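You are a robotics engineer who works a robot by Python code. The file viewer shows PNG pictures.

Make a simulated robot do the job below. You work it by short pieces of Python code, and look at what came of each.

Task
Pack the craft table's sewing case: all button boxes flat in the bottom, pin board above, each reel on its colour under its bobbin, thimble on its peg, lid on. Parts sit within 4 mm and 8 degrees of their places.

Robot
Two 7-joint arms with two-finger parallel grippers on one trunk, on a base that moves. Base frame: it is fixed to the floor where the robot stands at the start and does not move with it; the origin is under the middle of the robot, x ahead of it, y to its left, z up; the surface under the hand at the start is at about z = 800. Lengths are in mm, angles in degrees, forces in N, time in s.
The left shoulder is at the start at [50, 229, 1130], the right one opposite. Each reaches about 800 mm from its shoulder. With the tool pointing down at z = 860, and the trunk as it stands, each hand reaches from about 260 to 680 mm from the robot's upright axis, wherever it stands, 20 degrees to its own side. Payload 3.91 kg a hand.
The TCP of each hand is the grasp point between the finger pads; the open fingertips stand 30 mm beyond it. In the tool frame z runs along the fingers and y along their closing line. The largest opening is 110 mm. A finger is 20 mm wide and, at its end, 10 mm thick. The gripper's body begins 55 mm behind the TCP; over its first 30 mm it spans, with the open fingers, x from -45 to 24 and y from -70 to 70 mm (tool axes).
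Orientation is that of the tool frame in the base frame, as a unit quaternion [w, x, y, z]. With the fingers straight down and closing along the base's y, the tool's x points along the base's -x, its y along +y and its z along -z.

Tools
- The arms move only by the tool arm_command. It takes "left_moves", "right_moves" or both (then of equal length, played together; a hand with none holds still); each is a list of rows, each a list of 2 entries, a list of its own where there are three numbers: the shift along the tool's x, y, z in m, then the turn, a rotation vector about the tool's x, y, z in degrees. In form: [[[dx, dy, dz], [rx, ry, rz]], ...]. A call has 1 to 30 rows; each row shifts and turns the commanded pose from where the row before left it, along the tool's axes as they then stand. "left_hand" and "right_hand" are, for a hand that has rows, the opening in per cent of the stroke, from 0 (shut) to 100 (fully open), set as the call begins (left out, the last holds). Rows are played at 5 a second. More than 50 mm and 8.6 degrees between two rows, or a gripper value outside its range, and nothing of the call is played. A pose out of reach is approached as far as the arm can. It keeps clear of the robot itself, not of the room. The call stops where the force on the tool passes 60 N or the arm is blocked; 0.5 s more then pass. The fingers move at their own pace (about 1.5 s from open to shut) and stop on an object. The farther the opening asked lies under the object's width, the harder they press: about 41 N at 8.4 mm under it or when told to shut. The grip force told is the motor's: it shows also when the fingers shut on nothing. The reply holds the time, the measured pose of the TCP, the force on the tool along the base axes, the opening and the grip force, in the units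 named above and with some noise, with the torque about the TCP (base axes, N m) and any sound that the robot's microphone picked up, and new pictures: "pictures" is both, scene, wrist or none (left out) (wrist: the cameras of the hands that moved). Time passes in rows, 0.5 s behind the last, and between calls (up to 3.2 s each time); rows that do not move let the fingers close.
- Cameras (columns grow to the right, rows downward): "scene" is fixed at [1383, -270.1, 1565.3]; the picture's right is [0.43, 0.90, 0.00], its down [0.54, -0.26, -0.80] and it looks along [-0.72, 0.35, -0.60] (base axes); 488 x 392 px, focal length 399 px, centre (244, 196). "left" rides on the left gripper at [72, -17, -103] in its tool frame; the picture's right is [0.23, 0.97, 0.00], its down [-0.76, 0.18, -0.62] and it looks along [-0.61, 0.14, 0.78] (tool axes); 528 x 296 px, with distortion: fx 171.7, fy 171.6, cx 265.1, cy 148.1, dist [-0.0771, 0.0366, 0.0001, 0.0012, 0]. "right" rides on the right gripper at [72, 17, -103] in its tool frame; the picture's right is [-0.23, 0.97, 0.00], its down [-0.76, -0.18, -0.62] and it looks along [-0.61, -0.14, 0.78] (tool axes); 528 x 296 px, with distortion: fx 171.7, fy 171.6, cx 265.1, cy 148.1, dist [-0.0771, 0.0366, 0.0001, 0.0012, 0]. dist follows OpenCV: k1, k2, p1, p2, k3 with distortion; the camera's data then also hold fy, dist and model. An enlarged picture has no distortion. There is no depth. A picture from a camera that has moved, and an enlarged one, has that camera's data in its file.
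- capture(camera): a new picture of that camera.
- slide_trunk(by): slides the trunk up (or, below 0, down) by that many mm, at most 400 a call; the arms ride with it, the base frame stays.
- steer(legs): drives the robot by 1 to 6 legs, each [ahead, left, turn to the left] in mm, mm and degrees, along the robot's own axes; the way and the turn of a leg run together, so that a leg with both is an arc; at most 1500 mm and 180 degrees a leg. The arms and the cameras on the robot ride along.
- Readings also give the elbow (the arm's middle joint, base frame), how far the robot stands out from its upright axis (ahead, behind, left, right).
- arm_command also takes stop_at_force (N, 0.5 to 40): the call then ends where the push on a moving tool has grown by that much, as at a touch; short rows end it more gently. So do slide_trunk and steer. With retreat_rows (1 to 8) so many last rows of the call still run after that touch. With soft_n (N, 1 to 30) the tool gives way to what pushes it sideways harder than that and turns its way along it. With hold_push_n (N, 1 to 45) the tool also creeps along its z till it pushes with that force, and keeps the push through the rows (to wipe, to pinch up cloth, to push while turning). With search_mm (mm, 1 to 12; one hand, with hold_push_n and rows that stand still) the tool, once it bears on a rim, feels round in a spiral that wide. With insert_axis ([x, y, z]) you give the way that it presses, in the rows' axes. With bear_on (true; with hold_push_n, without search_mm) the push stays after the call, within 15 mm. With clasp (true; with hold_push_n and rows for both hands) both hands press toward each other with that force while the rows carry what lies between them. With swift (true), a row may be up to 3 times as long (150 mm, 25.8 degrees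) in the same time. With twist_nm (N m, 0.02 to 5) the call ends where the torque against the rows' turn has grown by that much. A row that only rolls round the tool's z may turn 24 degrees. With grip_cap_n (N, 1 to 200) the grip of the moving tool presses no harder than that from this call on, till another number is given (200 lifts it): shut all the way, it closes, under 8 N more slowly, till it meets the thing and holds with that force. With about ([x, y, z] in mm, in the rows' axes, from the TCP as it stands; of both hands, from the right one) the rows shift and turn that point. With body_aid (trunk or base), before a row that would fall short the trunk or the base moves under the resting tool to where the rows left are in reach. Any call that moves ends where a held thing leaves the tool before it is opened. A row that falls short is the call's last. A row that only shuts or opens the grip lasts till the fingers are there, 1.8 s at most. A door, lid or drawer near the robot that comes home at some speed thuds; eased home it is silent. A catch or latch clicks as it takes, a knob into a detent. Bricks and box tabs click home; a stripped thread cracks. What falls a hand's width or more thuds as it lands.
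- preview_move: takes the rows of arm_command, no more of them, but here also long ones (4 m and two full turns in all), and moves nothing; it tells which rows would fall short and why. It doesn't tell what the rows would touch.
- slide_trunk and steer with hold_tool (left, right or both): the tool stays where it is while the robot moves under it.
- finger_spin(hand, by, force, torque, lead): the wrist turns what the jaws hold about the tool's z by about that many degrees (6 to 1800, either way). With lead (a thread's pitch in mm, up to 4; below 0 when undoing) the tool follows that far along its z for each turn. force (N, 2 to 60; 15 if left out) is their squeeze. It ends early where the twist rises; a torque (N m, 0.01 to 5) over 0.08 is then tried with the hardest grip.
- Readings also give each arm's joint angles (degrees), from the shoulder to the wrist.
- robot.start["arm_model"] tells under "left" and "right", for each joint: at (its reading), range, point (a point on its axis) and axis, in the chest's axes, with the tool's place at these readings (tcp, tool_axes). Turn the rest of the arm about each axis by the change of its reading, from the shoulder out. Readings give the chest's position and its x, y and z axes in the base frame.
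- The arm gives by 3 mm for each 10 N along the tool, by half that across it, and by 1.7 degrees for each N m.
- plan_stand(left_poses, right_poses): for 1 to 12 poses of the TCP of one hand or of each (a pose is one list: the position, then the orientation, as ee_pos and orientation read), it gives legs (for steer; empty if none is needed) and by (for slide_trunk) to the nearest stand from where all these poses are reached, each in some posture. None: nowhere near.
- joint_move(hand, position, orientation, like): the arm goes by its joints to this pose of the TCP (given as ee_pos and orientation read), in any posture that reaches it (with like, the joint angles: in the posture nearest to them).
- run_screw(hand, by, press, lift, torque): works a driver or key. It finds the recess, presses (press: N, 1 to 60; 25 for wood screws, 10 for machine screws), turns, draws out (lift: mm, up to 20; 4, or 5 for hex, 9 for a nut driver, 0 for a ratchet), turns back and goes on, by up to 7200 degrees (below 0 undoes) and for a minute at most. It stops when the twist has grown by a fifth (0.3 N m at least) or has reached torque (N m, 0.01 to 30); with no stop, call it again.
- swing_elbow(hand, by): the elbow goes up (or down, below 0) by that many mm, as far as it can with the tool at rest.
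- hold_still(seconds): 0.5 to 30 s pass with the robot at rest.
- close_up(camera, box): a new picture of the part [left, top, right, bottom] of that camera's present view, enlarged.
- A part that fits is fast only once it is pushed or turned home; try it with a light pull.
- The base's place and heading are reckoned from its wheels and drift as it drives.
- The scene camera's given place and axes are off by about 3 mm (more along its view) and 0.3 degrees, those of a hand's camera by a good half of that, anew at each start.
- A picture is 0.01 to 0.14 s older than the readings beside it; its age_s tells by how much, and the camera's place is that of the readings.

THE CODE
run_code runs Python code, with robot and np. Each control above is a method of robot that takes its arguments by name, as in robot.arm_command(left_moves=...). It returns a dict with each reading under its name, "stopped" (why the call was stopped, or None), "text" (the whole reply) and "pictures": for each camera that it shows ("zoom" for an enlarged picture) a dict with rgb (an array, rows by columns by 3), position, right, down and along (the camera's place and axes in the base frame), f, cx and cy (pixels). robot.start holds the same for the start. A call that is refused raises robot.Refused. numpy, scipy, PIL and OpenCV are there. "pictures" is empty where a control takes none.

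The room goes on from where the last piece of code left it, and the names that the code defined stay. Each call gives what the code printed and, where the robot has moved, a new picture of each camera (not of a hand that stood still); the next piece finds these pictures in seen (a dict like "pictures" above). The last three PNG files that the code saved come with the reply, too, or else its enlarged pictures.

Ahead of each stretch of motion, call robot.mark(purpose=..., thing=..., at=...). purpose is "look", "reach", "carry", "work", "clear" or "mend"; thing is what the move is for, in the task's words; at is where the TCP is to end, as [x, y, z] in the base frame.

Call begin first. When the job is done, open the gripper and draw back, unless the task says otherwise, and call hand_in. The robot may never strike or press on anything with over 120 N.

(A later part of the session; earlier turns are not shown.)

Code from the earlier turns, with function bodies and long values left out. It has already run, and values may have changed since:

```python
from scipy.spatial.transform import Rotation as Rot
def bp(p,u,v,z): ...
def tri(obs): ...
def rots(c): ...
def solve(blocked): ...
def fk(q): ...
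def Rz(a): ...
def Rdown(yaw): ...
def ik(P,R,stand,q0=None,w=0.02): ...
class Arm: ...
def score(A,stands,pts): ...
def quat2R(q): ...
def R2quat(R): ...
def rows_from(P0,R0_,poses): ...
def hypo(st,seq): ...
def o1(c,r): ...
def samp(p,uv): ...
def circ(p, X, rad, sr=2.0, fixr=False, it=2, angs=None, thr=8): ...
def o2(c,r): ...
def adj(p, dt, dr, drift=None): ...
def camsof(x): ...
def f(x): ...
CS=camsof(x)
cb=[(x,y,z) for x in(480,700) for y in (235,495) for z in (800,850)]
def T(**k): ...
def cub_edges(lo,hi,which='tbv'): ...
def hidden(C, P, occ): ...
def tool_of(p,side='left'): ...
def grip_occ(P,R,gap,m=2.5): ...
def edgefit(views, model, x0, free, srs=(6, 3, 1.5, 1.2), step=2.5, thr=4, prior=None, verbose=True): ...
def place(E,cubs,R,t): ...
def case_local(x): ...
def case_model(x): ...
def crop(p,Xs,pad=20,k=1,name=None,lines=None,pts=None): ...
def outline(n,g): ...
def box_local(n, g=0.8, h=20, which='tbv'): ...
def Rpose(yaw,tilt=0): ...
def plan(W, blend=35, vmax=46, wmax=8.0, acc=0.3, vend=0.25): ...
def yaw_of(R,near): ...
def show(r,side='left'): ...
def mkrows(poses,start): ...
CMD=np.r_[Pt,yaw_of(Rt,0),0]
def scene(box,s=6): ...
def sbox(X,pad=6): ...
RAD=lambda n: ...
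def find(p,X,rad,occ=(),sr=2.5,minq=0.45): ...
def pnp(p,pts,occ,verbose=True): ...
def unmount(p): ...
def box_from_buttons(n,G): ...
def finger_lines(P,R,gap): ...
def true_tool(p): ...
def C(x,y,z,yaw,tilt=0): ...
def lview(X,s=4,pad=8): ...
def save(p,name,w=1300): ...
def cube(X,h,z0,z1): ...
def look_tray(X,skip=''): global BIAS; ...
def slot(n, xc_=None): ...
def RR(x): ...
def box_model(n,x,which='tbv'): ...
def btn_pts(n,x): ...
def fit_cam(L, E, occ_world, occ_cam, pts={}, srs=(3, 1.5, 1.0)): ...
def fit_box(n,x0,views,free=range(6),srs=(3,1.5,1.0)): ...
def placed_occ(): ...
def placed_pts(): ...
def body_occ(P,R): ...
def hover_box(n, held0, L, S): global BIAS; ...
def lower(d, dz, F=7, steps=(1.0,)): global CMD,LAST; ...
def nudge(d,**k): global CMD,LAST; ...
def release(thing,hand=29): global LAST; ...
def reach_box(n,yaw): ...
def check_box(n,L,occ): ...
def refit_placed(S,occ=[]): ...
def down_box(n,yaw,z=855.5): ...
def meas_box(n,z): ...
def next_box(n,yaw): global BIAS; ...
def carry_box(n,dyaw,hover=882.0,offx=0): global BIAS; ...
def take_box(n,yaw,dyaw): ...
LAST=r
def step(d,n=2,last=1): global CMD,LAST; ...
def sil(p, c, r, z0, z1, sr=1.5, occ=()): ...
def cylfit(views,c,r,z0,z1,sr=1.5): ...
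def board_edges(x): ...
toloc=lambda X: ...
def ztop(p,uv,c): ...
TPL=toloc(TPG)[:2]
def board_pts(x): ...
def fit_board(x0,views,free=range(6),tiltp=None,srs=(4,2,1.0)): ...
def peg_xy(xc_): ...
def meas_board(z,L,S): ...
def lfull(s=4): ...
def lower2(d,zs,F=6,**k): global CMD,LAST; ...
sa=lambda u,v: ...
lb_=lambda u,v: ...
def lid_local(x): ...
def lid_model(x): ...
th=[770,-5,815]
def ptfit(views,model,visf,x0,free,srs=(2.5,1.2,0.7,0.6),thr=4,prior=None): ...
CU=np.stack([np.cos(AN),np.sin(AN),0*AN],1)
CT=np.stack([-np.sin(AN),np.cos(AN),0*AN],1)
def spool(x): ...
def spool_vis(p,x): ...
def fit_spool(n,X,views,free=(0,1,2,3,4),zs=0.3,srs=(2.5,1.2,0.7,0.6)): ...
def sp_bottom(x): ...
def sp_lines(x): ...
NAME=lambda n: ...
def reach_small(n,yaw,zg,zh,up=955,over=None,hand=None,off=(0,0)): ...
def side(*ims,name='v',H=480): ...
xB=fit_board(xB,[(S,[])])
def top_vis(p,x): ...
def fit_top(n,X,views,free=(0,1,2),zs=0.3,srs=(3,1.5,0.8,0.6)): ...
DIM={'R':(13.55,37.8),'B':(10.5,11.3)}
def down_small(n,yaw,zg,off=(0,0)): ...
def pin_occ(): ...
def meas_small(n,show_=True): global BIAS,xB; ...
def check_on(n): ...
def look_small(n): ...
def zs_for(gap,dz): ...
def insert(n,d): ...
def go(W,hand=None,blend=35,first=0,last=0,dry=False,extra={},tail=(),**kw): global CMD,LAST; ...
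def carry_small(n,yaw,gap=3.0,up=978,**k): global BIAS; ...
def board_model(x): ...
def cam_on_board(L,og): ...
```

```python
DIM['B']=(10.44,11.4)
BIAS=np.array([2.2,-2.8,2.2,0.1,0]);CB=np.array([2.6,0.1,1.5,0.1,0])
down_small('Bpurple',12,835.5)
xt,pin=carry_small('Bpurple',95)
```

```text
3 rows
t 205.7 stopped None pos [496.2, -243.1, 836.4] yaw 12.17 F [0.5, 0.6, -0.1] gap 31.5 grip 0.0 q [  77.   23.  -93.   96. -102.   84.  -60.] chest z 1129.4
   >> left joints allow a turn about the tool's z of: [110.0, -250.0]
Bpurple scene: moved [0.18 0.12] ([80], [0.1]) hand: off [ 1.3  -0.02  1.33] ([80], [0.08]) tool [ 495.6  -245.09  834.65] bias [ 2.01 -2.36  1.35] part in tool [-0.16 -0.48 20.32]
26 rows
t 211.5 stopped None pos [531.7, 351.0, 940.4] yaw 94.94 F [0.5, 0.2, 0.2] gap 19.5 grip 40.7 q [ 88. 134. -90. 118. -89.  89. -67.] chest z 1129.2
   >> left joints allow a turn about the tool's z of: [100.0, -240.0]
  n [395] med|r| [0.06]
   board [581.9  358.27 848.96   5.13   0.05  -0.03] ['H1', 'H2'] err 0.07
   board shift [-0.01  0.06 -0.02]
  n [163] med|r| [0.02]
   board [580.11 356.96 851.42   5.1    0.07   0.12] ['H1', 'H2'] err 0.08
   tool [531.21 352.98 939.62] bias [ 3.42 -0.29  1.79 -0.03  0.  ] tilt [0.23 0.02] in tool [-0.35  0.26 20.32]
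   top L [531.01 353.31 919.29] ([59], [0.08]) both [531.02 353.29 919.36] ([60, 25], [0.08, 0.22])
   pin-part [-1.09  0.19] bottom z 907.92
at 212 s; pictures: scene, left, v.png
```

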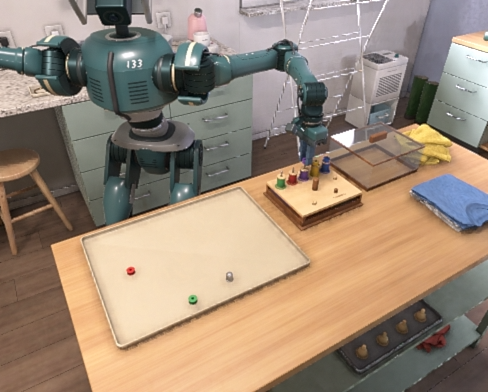

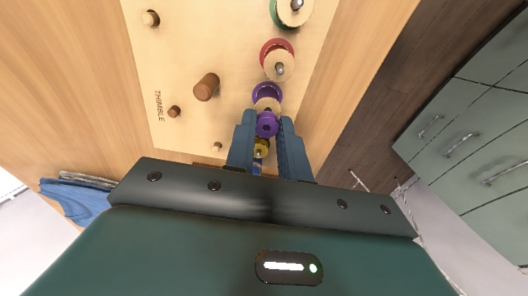

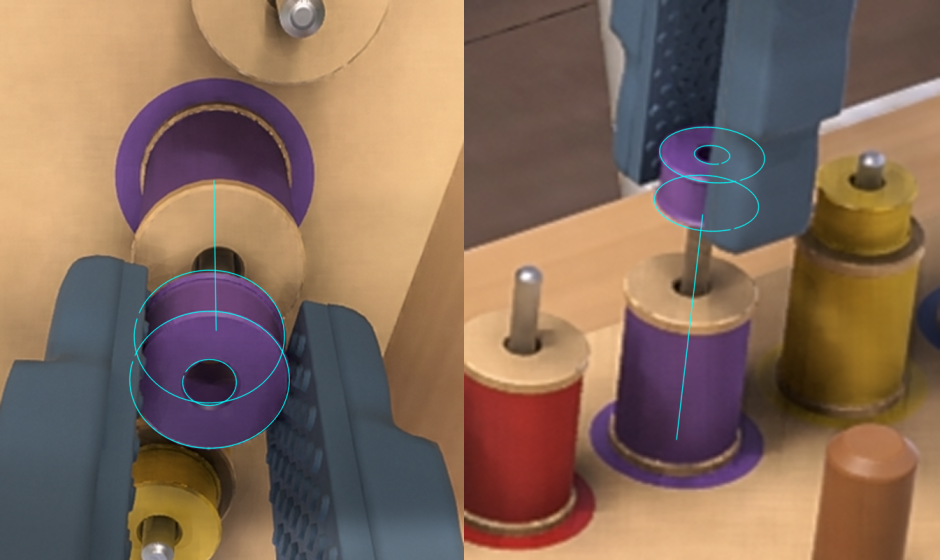

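```python
xt,pin=insert('Bpurple',[-0.85,0.2])
```

```text
t 214.5 stopped stopped in row 10 (left hand): the force on the tool changed by as much as was asked; the commanded pose now lies on the row's line, as far along as the tool got pos [528.3, 351.2, 918.8] yaw 94.94 F [1.2, 0.1, 0.7] gap 19.5 grip 41.1 q [ 89. 134. -93. 118. -91.  86. -67.] chest z 1128.6
   >> left joints allow a turn about the tool's z of: [100.0, -240.0]
   >> stopped in row 10 (left hand): the force on the tool changed by as much as was asked; the commanded pose now lies on the row's line, as far along as the tool got
  n [394] med|r| [0.06]
   board [581.86 358.29 848.96   5.15   0.05  -0.03] ['H1', 'H2'] err 0.11
   board shift [-0.05  0.07 -0.01]
  n [107] med|r| [0.02]
   board [580.97 357.49 849.96   5.06   0.05   0.12] ['H1', 'H2'] err 0.02
   tool [529.43 352.93 918.77] bias [ 2.49 -0.54  2.54 -0.05  0.  ] tilt [ 0.21 -0.05] in tool [-0.38  0.25 20.32]
   top L [529.22 353.27 898.44] ([59], [0.06]) both [529.25 353.18 898.59] ([60, 25], [0.07, 0.12])
   pin-part [0.69 0.26] bottom z 887.11
at 214 s; pictures: scene, left, v.png
```

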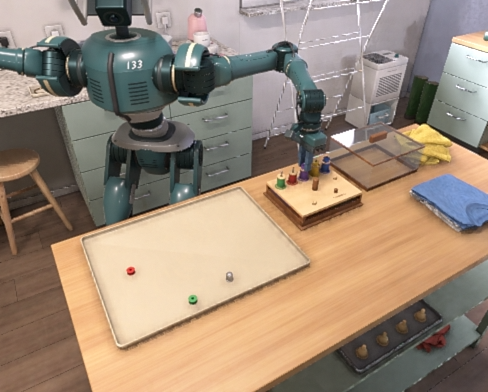

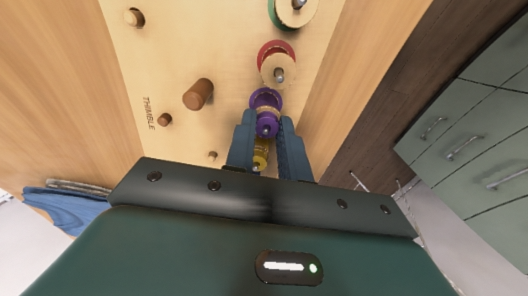

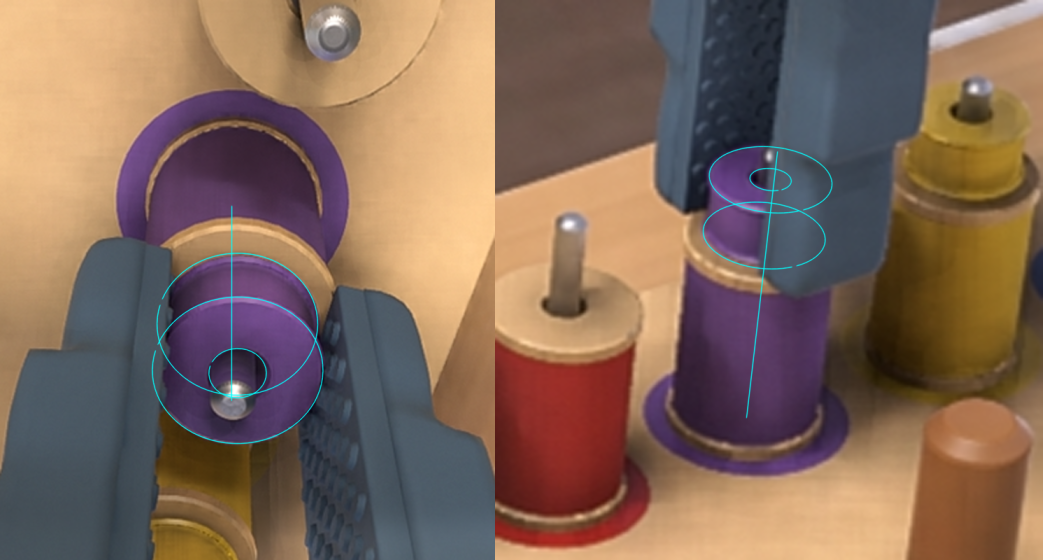

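```python
release('purple bobbin',hand=29)
BIAS=np.array([3.2,-2.6,2.0,0.1,0])
reach_small('Bred',95,835.5,854,up=967,over=928)
xl_,Pt,Rt,L,og=look_small('Bred');S=check_on('Bpurple')
```

```text
released, gap 31.5 [-0.1, -1.4, 0.1] None
19 rows
t 219.1 stopped None pos [650.6, -220.7, 854.3] yaw 94.94 F [0.1, 0.5, -0.5] gap 31.5 grip 0.0 q [ 80.  28. -88.  73. -98.  84.  -6.] chest z 1128.6
   >> left joints allow a turn about the tool's z of: [160.0, -180.0]
Bred scene: moved [0.28 0.13] ([11], [0.06]) hand: off [-1.66  1.96  1.22] ([80], [0.04]) tool [ 651.54 -222.6   853.25] bias [ 4.56 -3.65  1.25] part in tool [-1.11  1.36 39.04]
Bpurple on pin: off [-1.1  -0.09] ([38], [0.09])
at 219 s; pictures: scene, left, v.png, s.png
```

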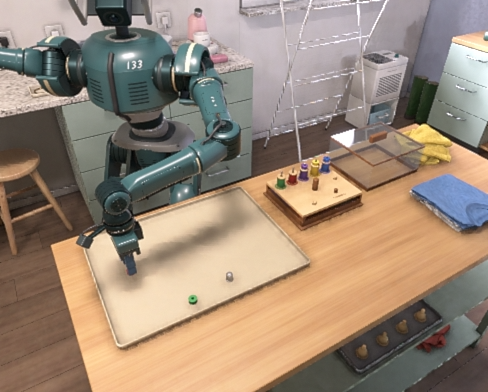

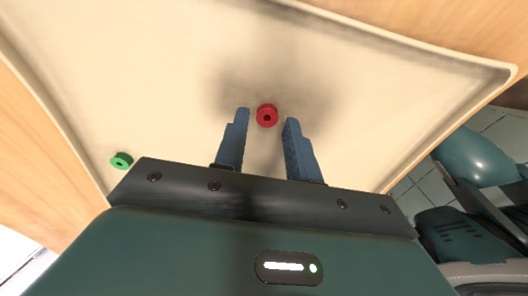

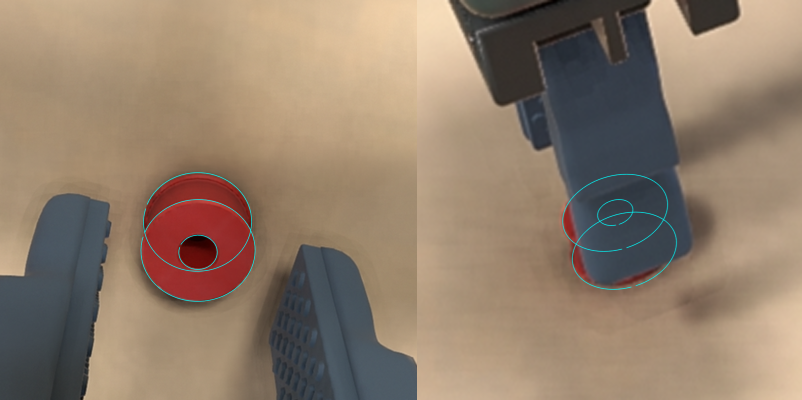

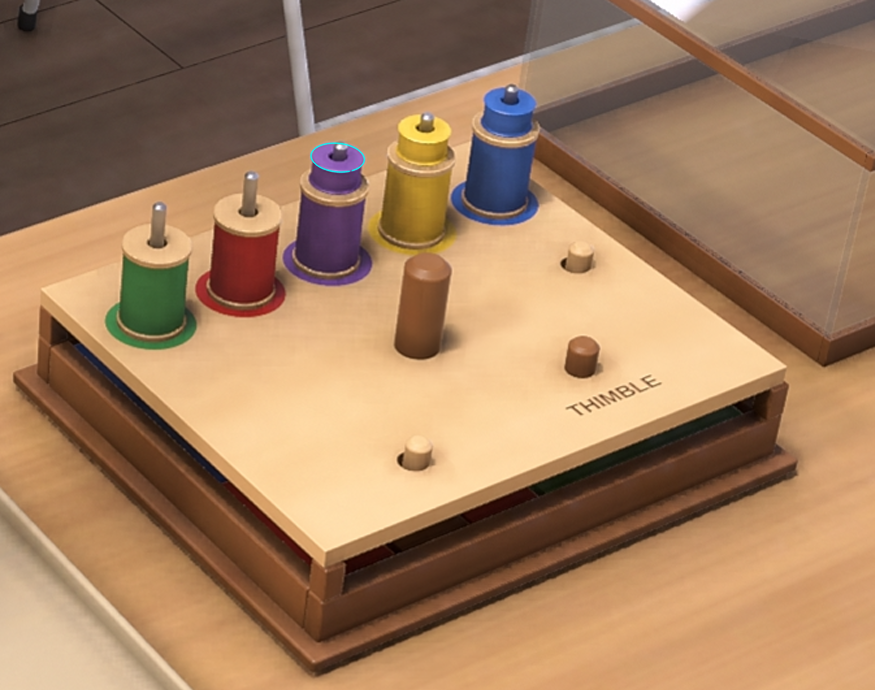

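```python
BIAS=np.array([4.1,-3.2,1.5,0.0,0]);CB=np.array([3.1,-0.4,1.6,0.0,0])
down_small('Bred',95,835.5)
xt,pin=carry_small('Bred',95)
```

```text
3 rows
t 220.0 stopped None pos [649.1, -220.2, 835.2] yaw 94.94 F [-0.1, -0.4, -0.5] gap 31.5 grip 0.0 q [ 78.  27. -89.  72. -99.  82.  -6.] chest z 1128.6
   >> left joints allow a turn about the tool's z of: [160.0, -180.0]
Bred scene: moved [2.6  0.45] ([5], [0.05]) hand: off [-1.88  0.57  1.  ] ([80], [0.04]) tool [ 649.87 -221.34  834.45] bias [ 3.79 -2.99  0.45] part in tool [ 0.24 -0.22 20.24]
25 rows
t 225.8 stopped None pos [533.5, 310.1, 940.4] yaw 94.94 F [0.0, -0.3, 1.0] gap 19.5 grip 41.1 q [ 88. 130. -89. 124. -89.  89. -58.] chest z 1130.6
   >> left joints allow a turn about the tool's z of: [110.0, -230.0]
  n [394] med|r| [0.07]
   board [581.86 358.29 848.96   5.14   0.05  -0.03] ['H1', 'H2'] err 0.32
   board shift [-0.05  0.08 -0.01]
  n [211] med|r| [0.05]
   board [580.88 357.27 850.32   5.19   0.05  -0.03] ['H1'] err 0.04
   tool [534.33 310.99 940.36] bias [ 3.2  -0.22  2.71 -0.18  0.  ] tilt [ 0.11 -0.03] in tool [ 0.25  0.21 20.24]
   top L [534.19 310.71 920.11] ([61], [0.08]) both [534.2  310.64 920.2 ] ([61, 25], [0.09, 0.21])
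   pin-part [-0.38 -0.14] bottom z 908.76
at 226 s; pictures: scene, left, v.png
```

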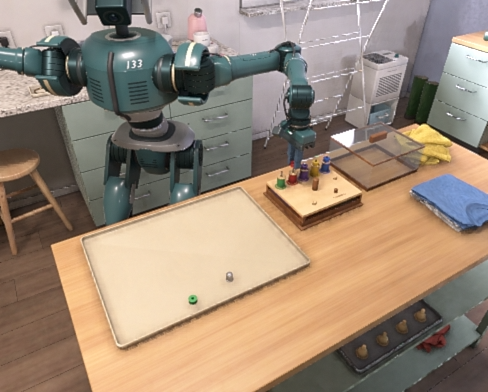

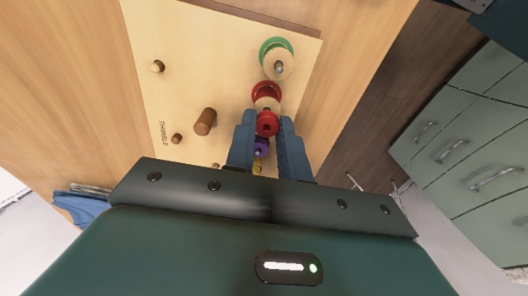

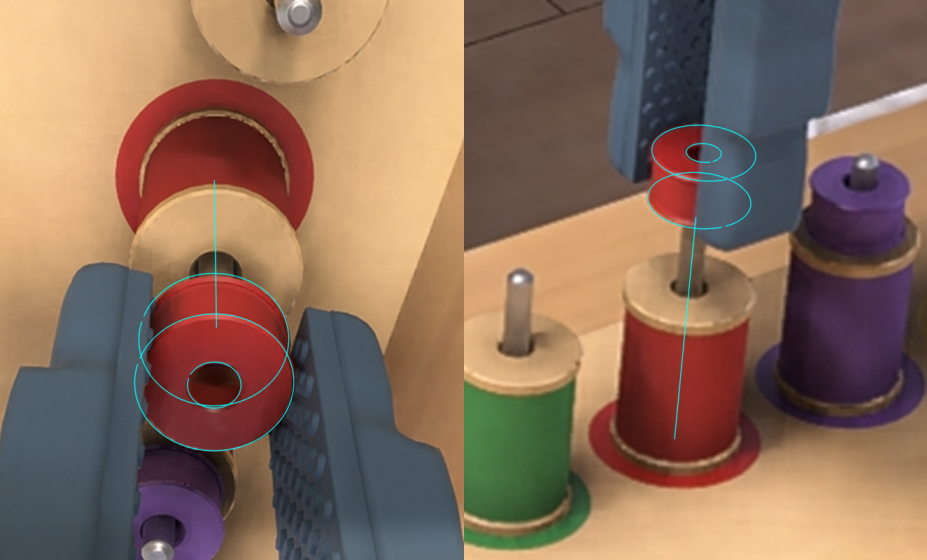

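```python
xt,pin=insert('Bred',[-0.1,-0.05])
```

```text
t 228.7 stopped stopped in row 10 (left hand): the force on the tool changed by as much as was asked; the commanded pose now lies on the row's line, as far along as the tool got pos [533.7, 309.3, 919.1] yaw 94.94 F [0.0, 0.3, 0.8] gap 19.5 grip 41.0 q [ 88. 130. -93. 123. -92.  85. -58.] chest z 1130.6
   >> left joints allow a turn about the tool's z of: [110.0, -230.0]
   >> stopped in row 10 (left hand): the force on the tool changed by as much as was asked; the commanded pose now lies on the row's line, as far along as the tool got
  n [393] med|r| [0.07]
   board [581.86 358.31 848.96   5.14   0.05  -0.03] ['H1', 'H2'] err 0.31
   board shift [-0.05  0.09 -0.01]
  n [199] med|r| [0.07]
   board [580.81 356.89 850.07   5.05   0.05  -0.03] ['H1'] err 0.04
   tool [534.55 310.85 919.04] bias [ 3.51 -0.31  2.69 -0.18  0.  ] tilt [ 0.13 -0.01] in tool [ 0.25  0.28 20.24]
   top L [534.34 310.58 898.79] ([59], [0.09]) both [534.33 310.51 898.84] ([59, 25], [0.1, 0.18])
   pin-part [-0.52 -0.01] bottom z 887.41
at 229 s; pictures: scene, left, v.png
```

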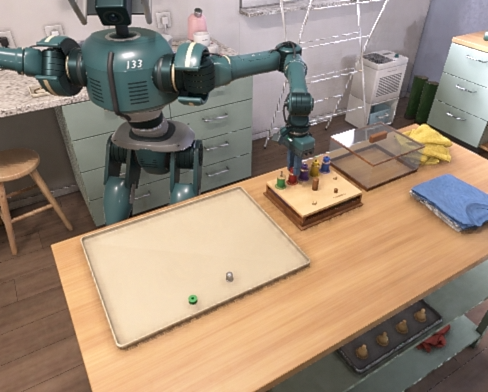

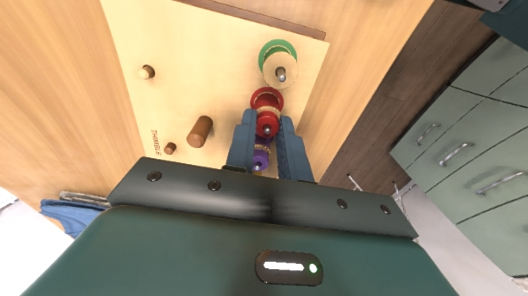

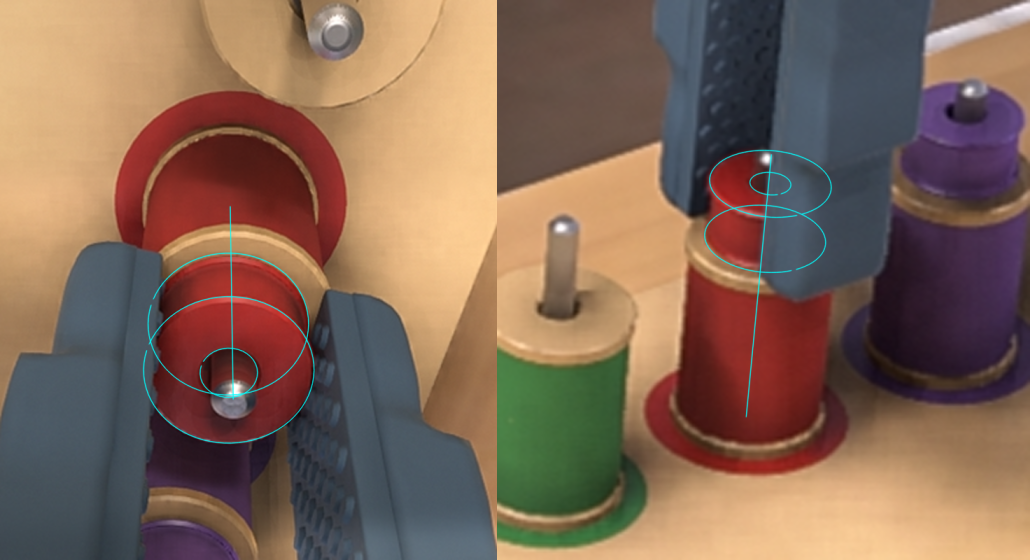

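```python
release('red bobbin',hand=29)
BIAS=np.array([4.8,-1.9,1.6,0.0,0])
reach_small('Bgreen',95,835.5,854,up=967,over=928)
xl_,Pt,Rt,L,og=look_small('Bgreen');S=check_on('Bred')
```

```text
released, gap 32.4 [0.4, 0.0, 0.7] None
17 rows
t 232.8 stopped None pos [796.6, -108.7, 857.7] yaw 94.94 F [0.3, 0.0, -0.6] gap 32.4 grip 0.1 q [ 79.  32. -84.  46. -96.  84. -38.] chest z 1131.3
   >> left joints allow a turn about the tool's z of: [130.0, -210.0]
Bgreen scene: moved [ 2.33 -0.3 ] ([5], [0.05]) hand: off [-1.87  1.08  1.57] ([80], [0.07]) tool [ 798.4  -109.62  856.26] bias [ 4.02 -1.47  3.86] part in tool [ 0.51 -0.72 42.1 ]
Bred on pin: off [0.02 0.17] ([42], [0.07])
at 233 s; pictures: scene, left, v.png, s.png
```

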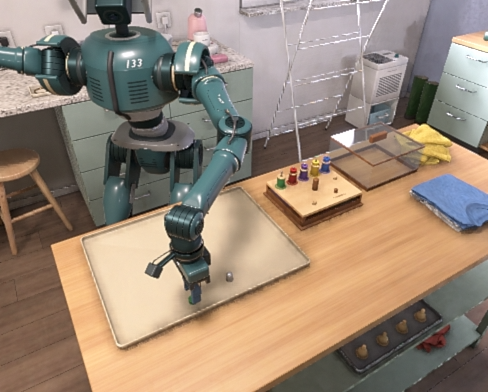

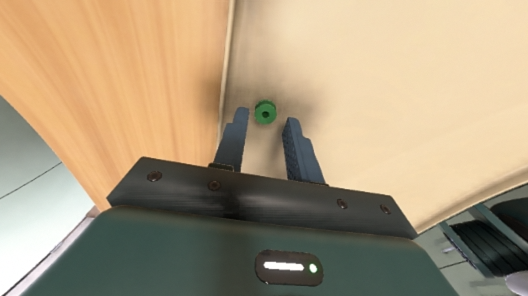

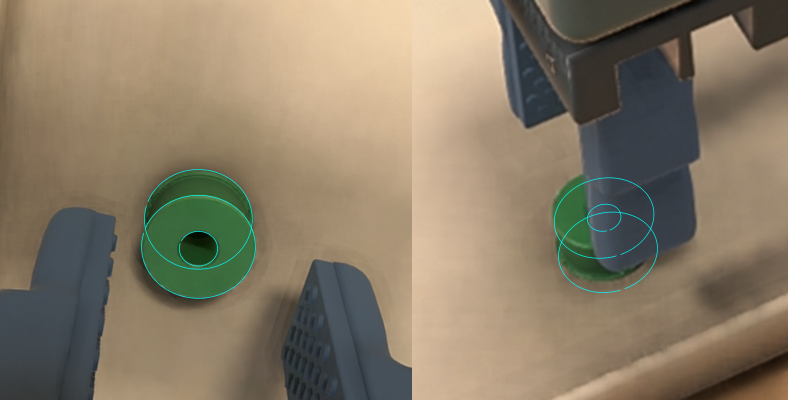

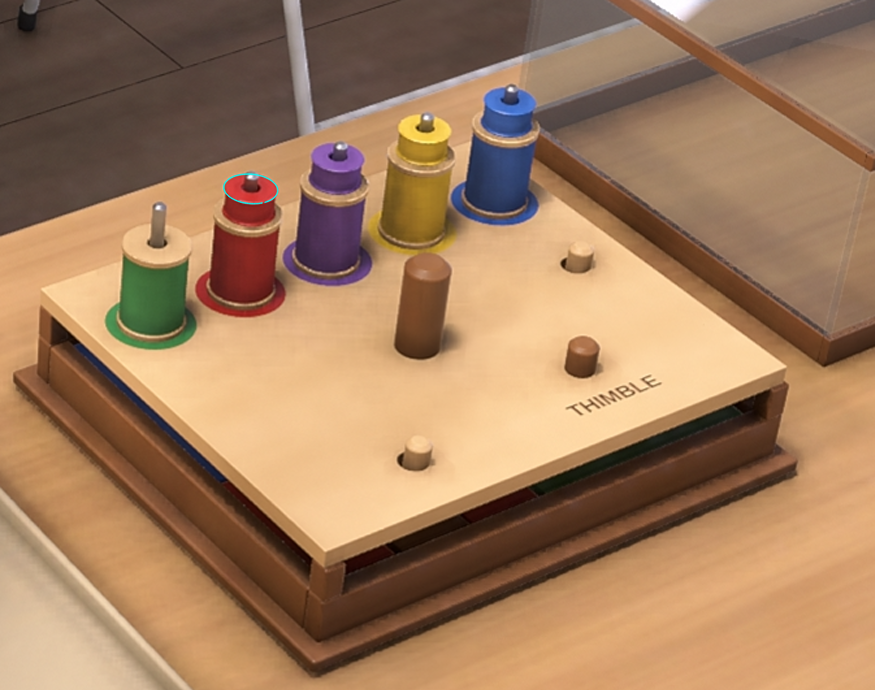

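```python
BIAS=np.array([4.3,-1.6,3.4,0.0,0]);CB=np.array([3.4,-0.2,3.0,-0.05,0])
down_small('Bgreen',95,835.5)
xt,pin=carry_small('Bgreen',95)
```

```text
3 rows
t 233.8 stopped None pos [796.2, -108.1, 836.1] yaw 94.94 F [0.5, 0.2, -0.3] gap 32.4 grip 0.1 q [ 77.  31. -85.  43. -97.  81. -39.] chest z 1131.3
   >> left joints allow a turn about the tool's z of: [130.0, -210.0]
Bgreen scene: moved [0. 0.] ([0], [None]) hand: off [-0.78  1.22  2.05] ([80], [0.08]) tool [ 798.87 -109.58  834.77] bias [ 3.99 -1.13  2.67] part in tool [ 0.47 -0.23 20.6 ]
23 rows
t 239.0 stopped None pos [535.3, 265.6, 939.0] yaw 94.94 F [0.3, 0.4, -1.5] gap 19.7 grip 40.9 q [ 89. 125. -90. 128. -90.  89. -48.] chest z 1130.9
   >> left joints allow a turn about the tool's z of: [120.0, -220.0]
  n [393] med|r| [0.06]
   board [581.86 358.28 848.96   5.15   0.05  -0.03] ['H1', 'H2'] err 0.1
   board shift [-0.05  0.07 -0.01]
  n [218] med|r| [0.05]
   board [581.13 358.21 849.53   5.09   0.04  -0.02] ['H1'] err 0.07
   tool [537.62 266.54 938.49] bias [ 2.91 -1.73  1.89 -0.17  0.  ] tilt [0.1  0.02] in tool [ 0.09  0.26 20.6 ]
   top L [537.4  266.44 917.89] ([61], [0.09]) both [537.37 266.52 917.74] ([61, 23], [0.08, 0.23])
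   pin-part [0.31 1.08] bottom z 906.41
at 239 s; pictures: scene, left, v.png
```

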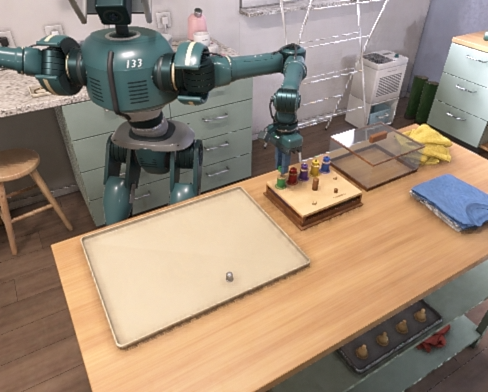

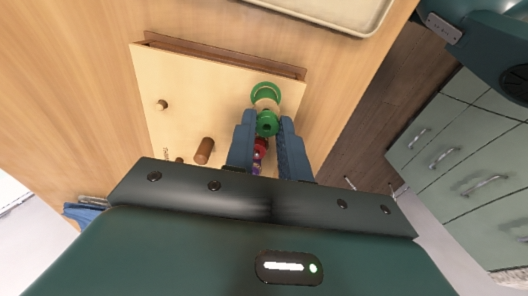

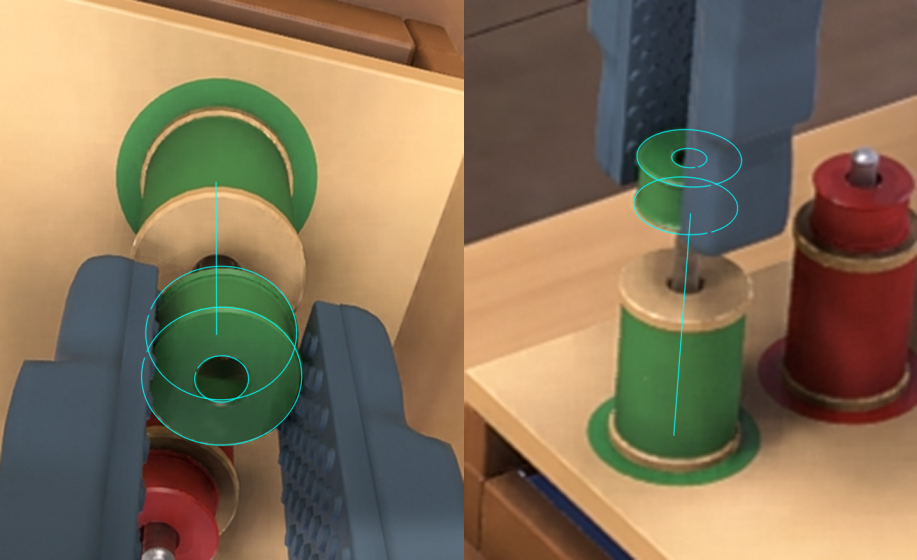

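```python
xt,pin=insert('Bgreen',[0.15,0.65])
```

```text
t 241.1 stopped None pos [536.4, 266.4, 920.3] yaw 94.94 F [0.3, 0.2, 1.2] gap 19.7 grip 41.3 q [ 88. 125. -94. 128. -92.  85. -49.] chest z 1131.0
   >> left joints allow a turn about the tool's z of: [120.0, -220.0]
  n [391] med|r| [0.07]
   board [581.86 358.29 848.96   5.14   0.05  -0.03] ['H1', 'H2'] err 0.34
   board shift [-0.05  0.07 -0.01]
  n [212] med|r| [0.06]
   board [580.94 357.64 848.88   4.96   0.05  -0.02] ['H1'] err 0.1
   tool [538.13 267.57 919.38] bias [ 3.28 -1.35  3.18 -0.16  0.  ] tilt [0.03 0.01] in tool [ 0.11  0.2  20.6 ]
   top L [537.95 267.45 898.77] ([61], [0.1]) both [538.03 267.36 898.97] ([61, 25], [0.11, 0.12])
   pin-part [-0.3   0.15] bottom z 887.47
at 241 s; pictures: scene, left, v.png
```

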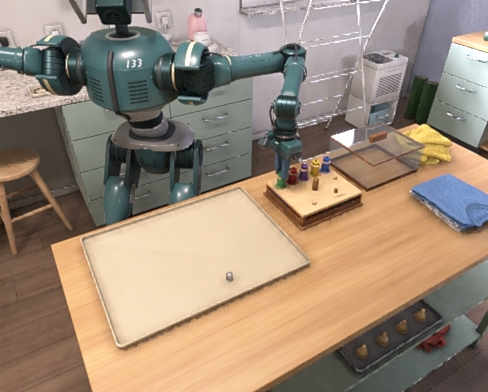

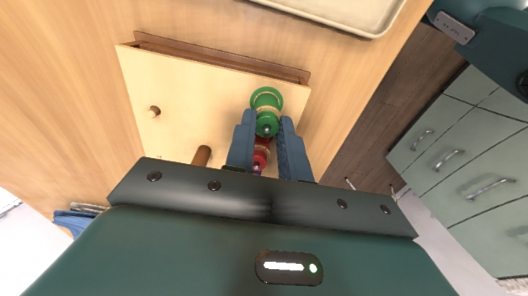

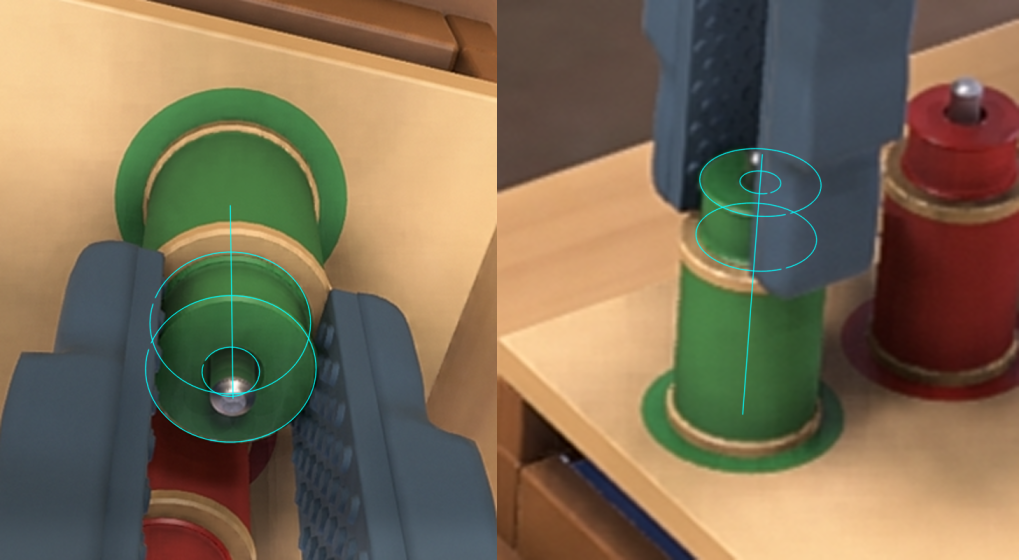

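```python
St=scene(sbox(cube([770,-5],30,800,840)))
vt=[(St,[]),(CS[3],[]),(CS[4],[]),(CS[1],[])]
X,e=tri([(CS[0],*(np.array(crop(CS[0],cube(th,22,803,830),0,7)[1][:2])+np.array([512,475])/7)),(CS[4],*(np.array(crop(CS[4],cube(th,22,803,830),0,7)[1][:2])+np.array([1055,880])/7))]);print(X,e)
for z0,z1,r_ in[(806,809,9),(810,814,8.6),(815,819,8.3)]: print(z0,z1,cylfit(vt[:3],X,r_,z0,z1,1.2))
TH=np.r_[cylfit(vt[:3],X,8.6,808,818,1.2)[0],X[2]];print(TH)
def th_lines(P): return [P+CU*r_+[0,0,dz] for r_,dz in[(4.7,0),(8.1,-3.4),(9.9,-20.5),(9.9,-22)]]
side(*[crop(p,cube(TH,14,803,826),0,None,lines=th_lines(TH))[0] for p,_ in vt[:3]],name='v')
```

```text
[773.11  -5.59 824.7 ] [np.float64(0.04543598245286867), np.float64(0.04543598245284505)]
806 809 (array([772.9 ,  -5.66]), array([9.28, 9.61, 9.54]), array([ 0.07,  0.11, -0.05]))
810 814 (array([773.2 ,  -5.57]), array([8.64, 8.74, 8.7 ]), array([-0.02, -0.03,  0.02]))
815 819 (array([773.09,  -5.59]), array([8.39, 8.41, 8.45]), array([ 0.02,  0.03, -0.02]))
[773.21  -5.56 824.7 ]
at 241 s; pictures: v.png
```

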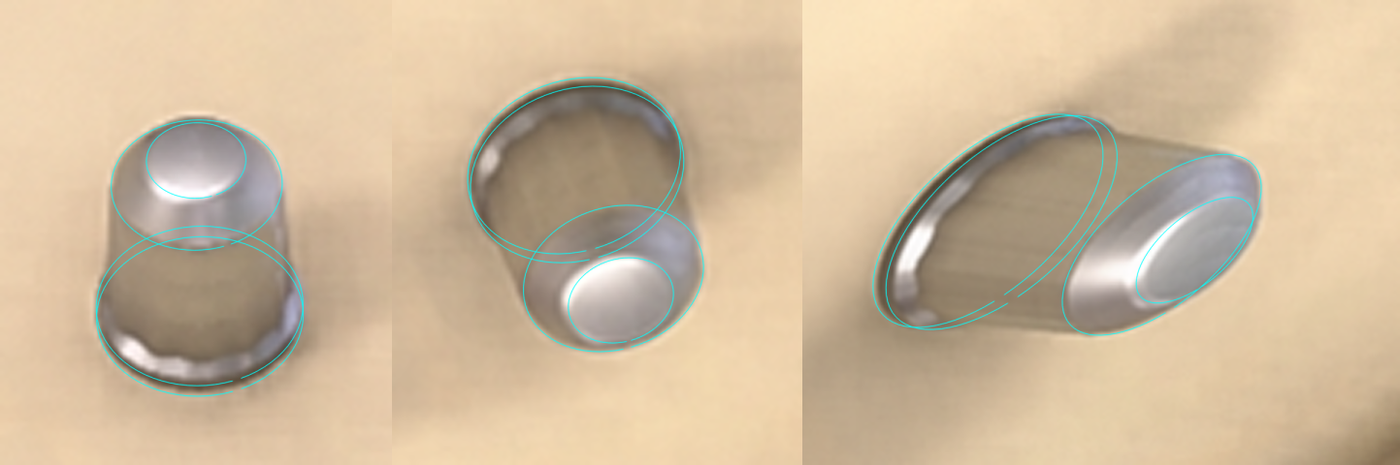

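```python
def thim(x):
    R=Rot.from_rotvec([x[3],x[4],0],degrees=True).as_matrix()
    P=np.concatenate([CU*8.1+[0,0,-3.4],CU*9.9+[0,0,-21.6],CU[::2]*4.7]);return P@R.T+x[:3],np.concatenate([CT,CT,CT[::2]])@R.T
def thim_vis(p,x):
    d=p['position']-x[:3];d[2]=0;c=CU@(d/np.linalg.norm(d));return np.r_[(c>-0.6)|(c<-0.6),c>0.15,(c>-0.2)[::2]]
def fit_thim(X,views,free=(0,1),srs=(3,1.5,0.8,0.6),zs=0.3):
    x0=np.r_[X[:3],0,0];return ptfit(views,thim,thim_vis,x0,list(free),srs=srs,prior=lambda x:np.r_[(x[2]-x0[2])*zs,x[3:5]*0.15])
def look_thim():
    X=TH;L=lview(cube(X,45,803,X[2]),6);Pt,Rt=true_tool(L);og=grip_occ(Pt,Rt,LAST['left_finger_gap'],1.5);S=scene(sbox(cube(X,35,803,870)))
    xl,ql=fit_thim(X,[(L,og)]);xl,ql=fit_thim(xl,[(L,og)],free=(0,1,2),srs=(0.7,0.6),zs=0.6)
    d=xl[:3]-X;Pt=Pt-d;o=Rt.T@(X-Pt);print('off',d,ql,'tool',Pt,'bias',Pt-CMD[:3],'part in tool',o)
    side(crop(L,cube(X,24,803,X[2]),0,None,lines=th_lines(xl[:3]))[0],crop(S,cube(X,24,803,X[2]+20),0,None,lines=th_lines(X))[0],name='v');return o
release('green bobbin',hand=30)
BIAS=np.array([4.2,-1.5,2.8,-0.1,0])
robot.mark(purpose='reach',thing='thimble',at=[TH[0],TH[1],837])
go([np.r_[CMD[:2],965,CMD[3:]],C(TH[0],TH[1],935,95),C(TH[0],TH[1],863,95)],blend=[(25,60),(60,50)],last=1)
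o=look_thim();S=check_on('Bgreen')
```

```text
released, gap 33.9 [-0.5, -0.2, -1.0] None
14 rows
t 244.7 stopped None pos [771.3, -7.2, 862.4] yaw 94.94 F [0.7, -0.7, 0.2] gap 33.9 grip 0.0 q [ 79.  54. -87.  71. -94.  82. -34.] chest z 1131.1
   >> left joints allow a turn about the tool's z of: [130.0, -200.0]
off [-3.3   2.71 -3.56] ([121], [0.08]) tool [772.73  -9.36 866.69] bias [ 3.71 -5.3   6.49] part in tool [-3.76 -0.7  41.98]
Bgreen on pin: off [-0.46  0.28] ([35], [0.06])
at 245 s; pictures: scene, left, v.png, s.png
```

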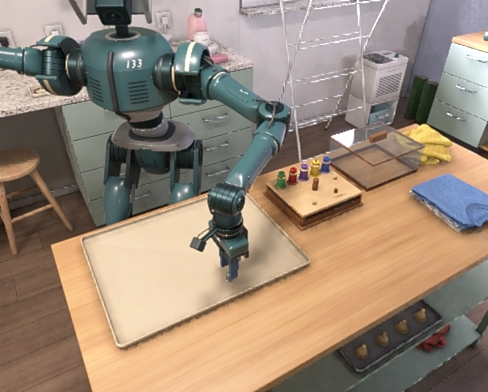

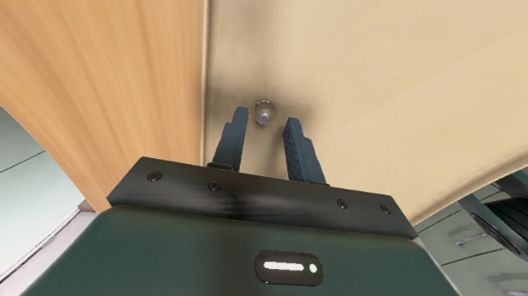

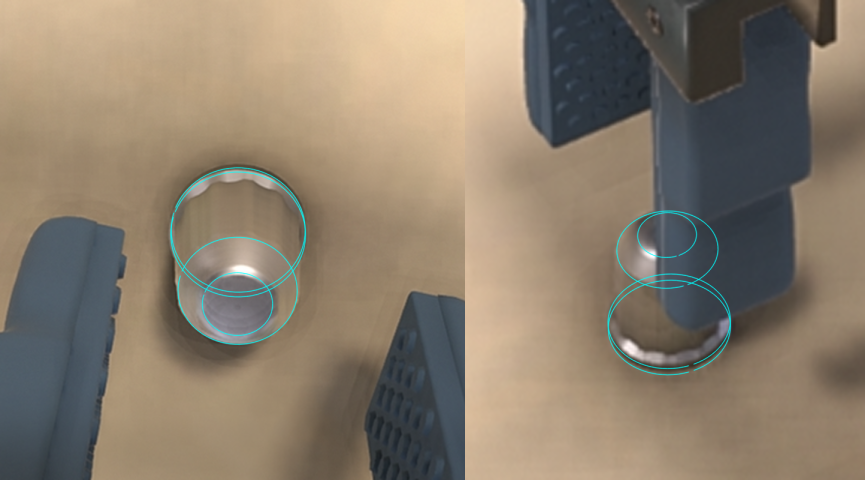

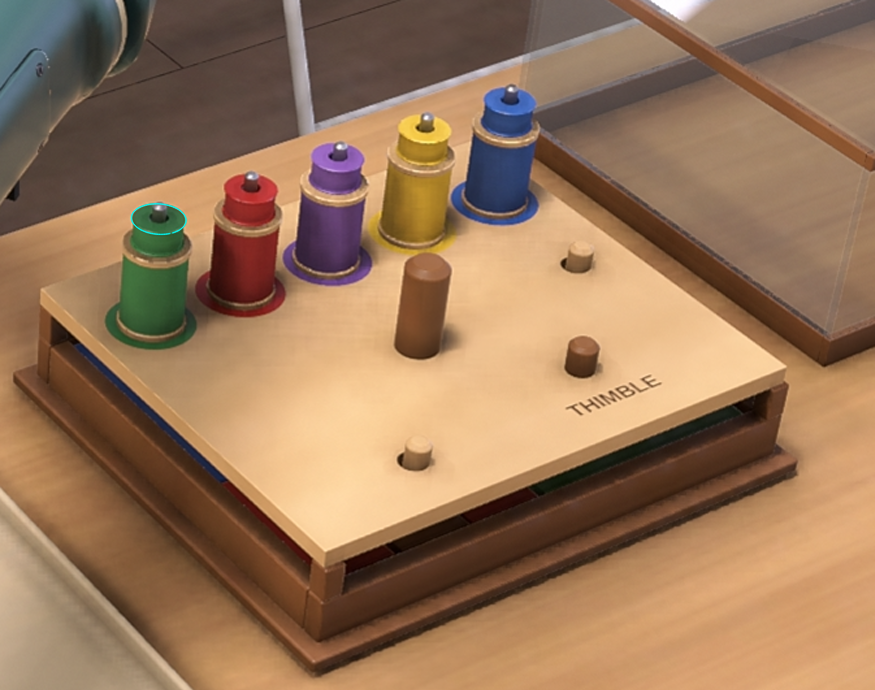

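```python
def look_thim():
    X=TH;L=lview(cube(X,45,803,X[2]),6);Pt,Rt=true_tool(L);og=grip_occ(Pt,Rt,LAST['left_finger_gap'],1.5);S=scene(sbox(cube(X,35,803,870)))
    dz=Pt[2]-(0.5*(Pt[2]-1.2)+0.5*(LAST['left_ee_pos'][2]-0.6))
    xl,ql=fit_thim(X+[0,0,dz],[(L,og)]);d=xl[:3]-X;Pt=Pt-d;o=Rt.T@(X-Pt);print('off',d,ql,'tool',Pt,'bias',Pt-CMD[:3],'part in tool',o)
    side(crop(L,cube(X,24,803,X[2]),0,None,lines=th_lines(xl[:3]))[0],crop(S,cube(X,24,803,X[2]+20),0,None,lines=th_lines(X))[0],name='v');return o,Pt-CMD[:3]
o,bb=look_thim()
BIAS=np.r_[0.6*bb+0.4*BIAS[:3],-0.1,0];print(BIAS)
go([C(TH[0],TH[1],837,95)],vmax=16,acc=0.5)
o,bb=look_thim()
```

```text
off [-2.75  0.45  1.27] ([119], [0.21]) tool [772.18  -7.11 861.87] bias [ 3.17 -3.05  1.67] part in tool [-1.47 -1.07 37.16]
[ 3.58 -2.43  2.12 -0.1   0.  ]
4 rows
t 245.9 stopped None pos [771.6, -5.8, 838.2] yaw 94.94 F [1.1, -1.0, -0.5] gap 33.9 grip 0.1 q [ 77.  53. -88.  69. -95.  79. -35.] chest z 1131.1
   >> left joints allow a turn about the tool's z of: [130.0, -200.0]
off [-1.38  1.62  0.44] ([123], [0.21]) tool [773.83  -5.73 836.84] bias [ 4.2  -2.6   1.96] part in tool [-0.24  0.62 12.14]
at 246 s; pictures: scene, left, v.png
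```

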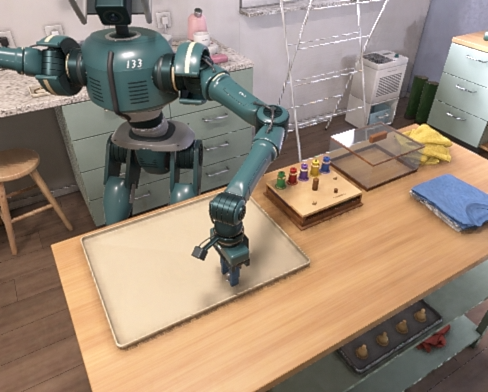

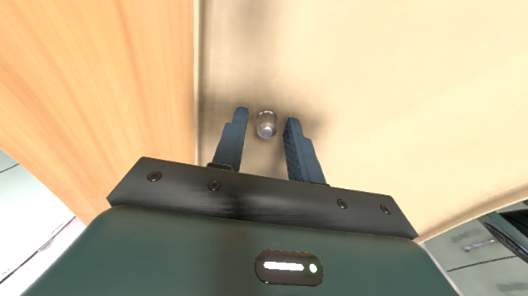

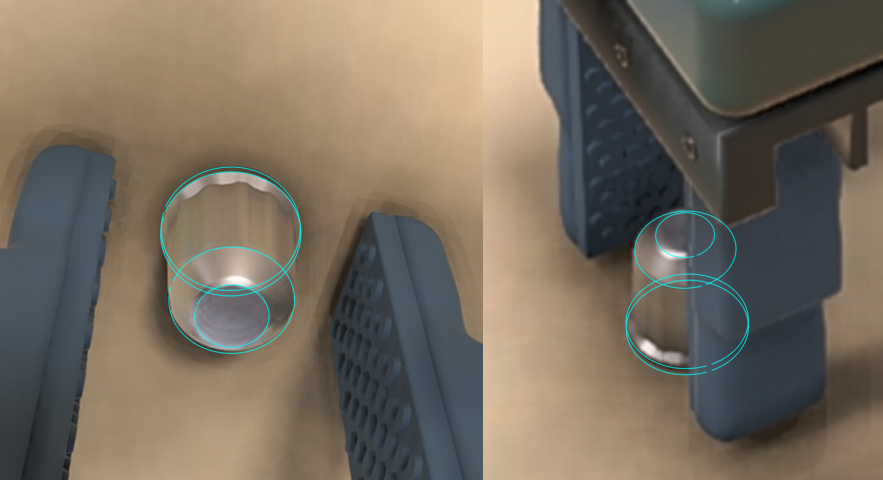

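```python
o_th=o.copy();o_th[1]=0.35
def tpeg(): return RR(xB)@np.r_[TPL,0]+xB[:3]
tp=tpeg();T=np.r_[tp[:2],861+3.2+22]-Rdown(95)@o_th;print(tp,T)
BIAS=np.array([3.6,-1.0,2.2,-0.1,0])
robot.mark(purpose='carry',thing='thimble',at=[T[0],T[1],883.2])
go([np.r_[CMD[:2],930,CMD[3:]],C(T[0],T[1],930,95),C(*T,95)],hand=0,first=1,last=1,tail=(3.4,2.4,1.6,1.0,0.6),blend=[(60,70),(45,18)],extra=dict(grip_cap_n=22))
def meas_thim():
    global BIAS,xB
    L=lfull(5);Pt,Rt=true_tool(L);gap=LAST['left_finger_gap'];X=Pt+Rt@o_th
    og=grip_occ(Pt,Rt,gap,1.0);oh=[(Rt,X,(-12,-12,-2),(12,12,24))]
    S=scene(sbox(cb+cube([582,359],115,860,950)));osn=og+body_occ(Pt,Rt)
    x_=fit_board(xB,[(S,osn+oh+[o_ for o_ in pin_occ() if o_[3][0]>10])],free=[0,1,3],srs=(2,1.0));print('   board shift',x_[[0,1,3]]-xB[[0,1,3]])
    if np.abs(x_[:2]-xB[:2]).max()>0.2: xB=x_
    Lc=cam_on_board(L,og+oh);Pt,Rt=true_tool(Lc);BIAS=np.r_[Pt-CMD[:3],yaw_of(Rt,CMD[3])-CMD[3],0];X=Pt+Rt@o_th;og=grip_occ(Pt,Rt,gap,0.3)
    xl,ql=fit_thim(X,[(Lc,og)],srs=(1.5,0.8,0.6));tp=tpeg()
    print('tool',Pt,'bias',BIAS,'in tool',Rt.T@(xl[:3]-Pt),ql,'peg-part',tp[:2]-xl[:2],'bottom',xl[2]-22)
    ln=th_lines(xl[:3])+[tp+CU*5.9];side(crop(Lc,cube(tp,20,849,X[2]),0,None,lines=ln)[0],crop(S,cube(tp,24,849,X[2]+10),0,None,lines=ln)[0],name='v',H=600);return xl
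xth=meas_thim()
```

```text
[633.26 403.09 849.02] [633.63 402.89 898.34]
22 rows
t 251.2 stopped None pos [631.0, 401.8, 900.2] yaw 94.94 F [0.6, -0.6, -0.6] gap 17.5 grip 20.0 q [ 82. 116. -93.  90. -86.  80. -77.] chest z 1124.3
   >> left joints allow a turn about the tool's z of: [90.0, -250.0]
  n [363] med|r| [0.07]
   board [581.87 358.3  848.96   5.13   0.05  -0.03] ['H1'] err 0.05
   board shift [-0.04  0.08 -0.02]
  n [94] med|r| [0.02]
   board [580.67 356.78 850.71   5.03   0.05  -0.03] [] err None
tool [633.51 402.27 899.28] bias [ 3.48 -1.61  3.14 -0.2   0.  ] in tool [ 0.03  0.38 12.14] ([109], [0.1]) peg-part [0.08 0.87] bottom 865.1398507791597
at 251 s; pictures: scene, left, v.png
```

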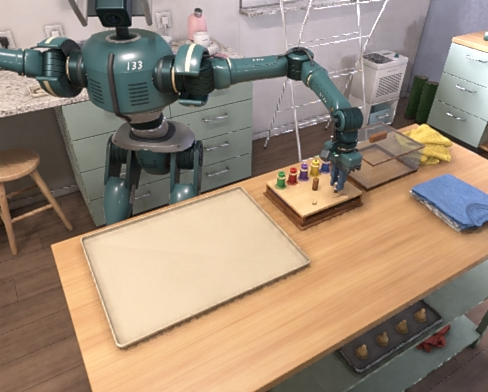

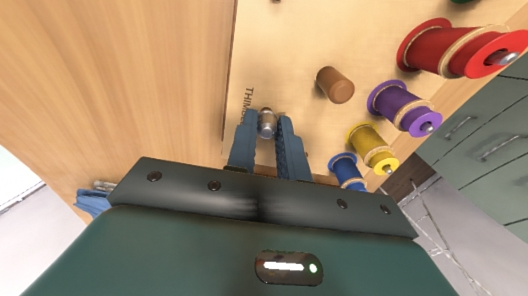

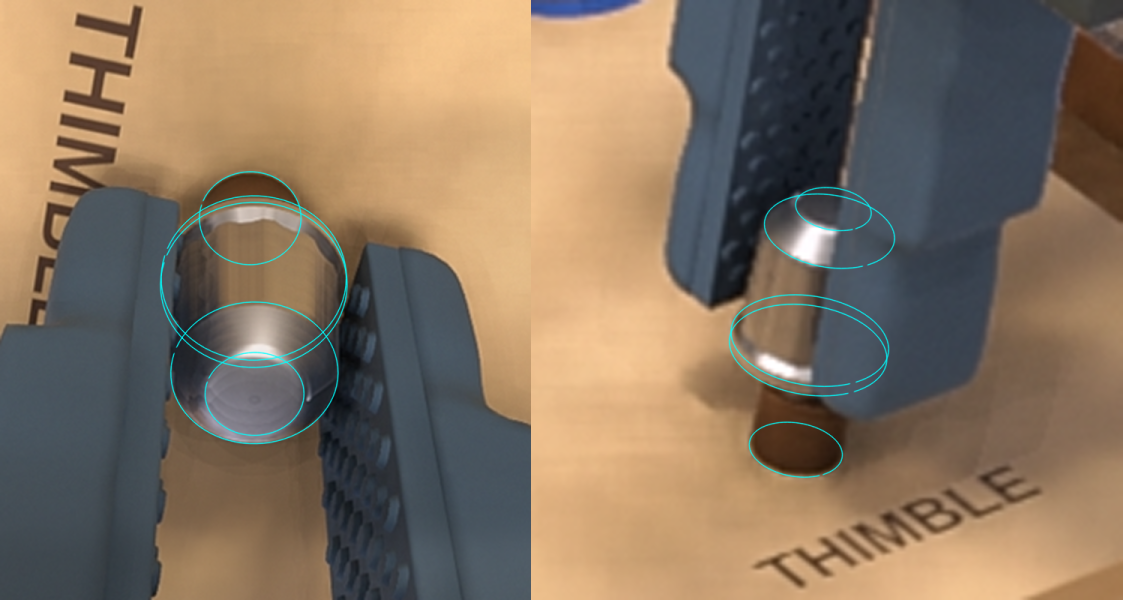

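```python
r=lower2([0.1,0.7,0],zs_for(4.1,16.9),F=5);xth=meas_thim()
```

```text
t 253.2 stopped None pos [632.4, 402.0, 882.9] yaw 94.94 F [0.4, 0.2, 3.3] gap 17.5 grip 19.2 q [ 82. 115. -96.  90. -86.  77. -78.] chest z 1124.4
   >> left joints allow a turn about the tool's z of: [90.0, -250.0]
  n [355] med|r| [0.08]
   board [581.87 358.33 848.96   5.12   0.05  -0.03] ['H1'] err 0.05
   board shift [-0.04  0.11 -0.03]
  n [66] med|r| [0.02]
   board [580.92 358.13 849.65   5.03   0.05  -0.03] [] err None
tool [634.03 402.26 882.92] bias [ 3.9  -2.33  3.68 -0.19  0.  ] in tool [ 0.01  0.41 12.14] ([110], [0.1]) peg-part [-0.4   0.89] bottom 848.7828427352712
at 253 s; pictures: scene, left, v.png
```

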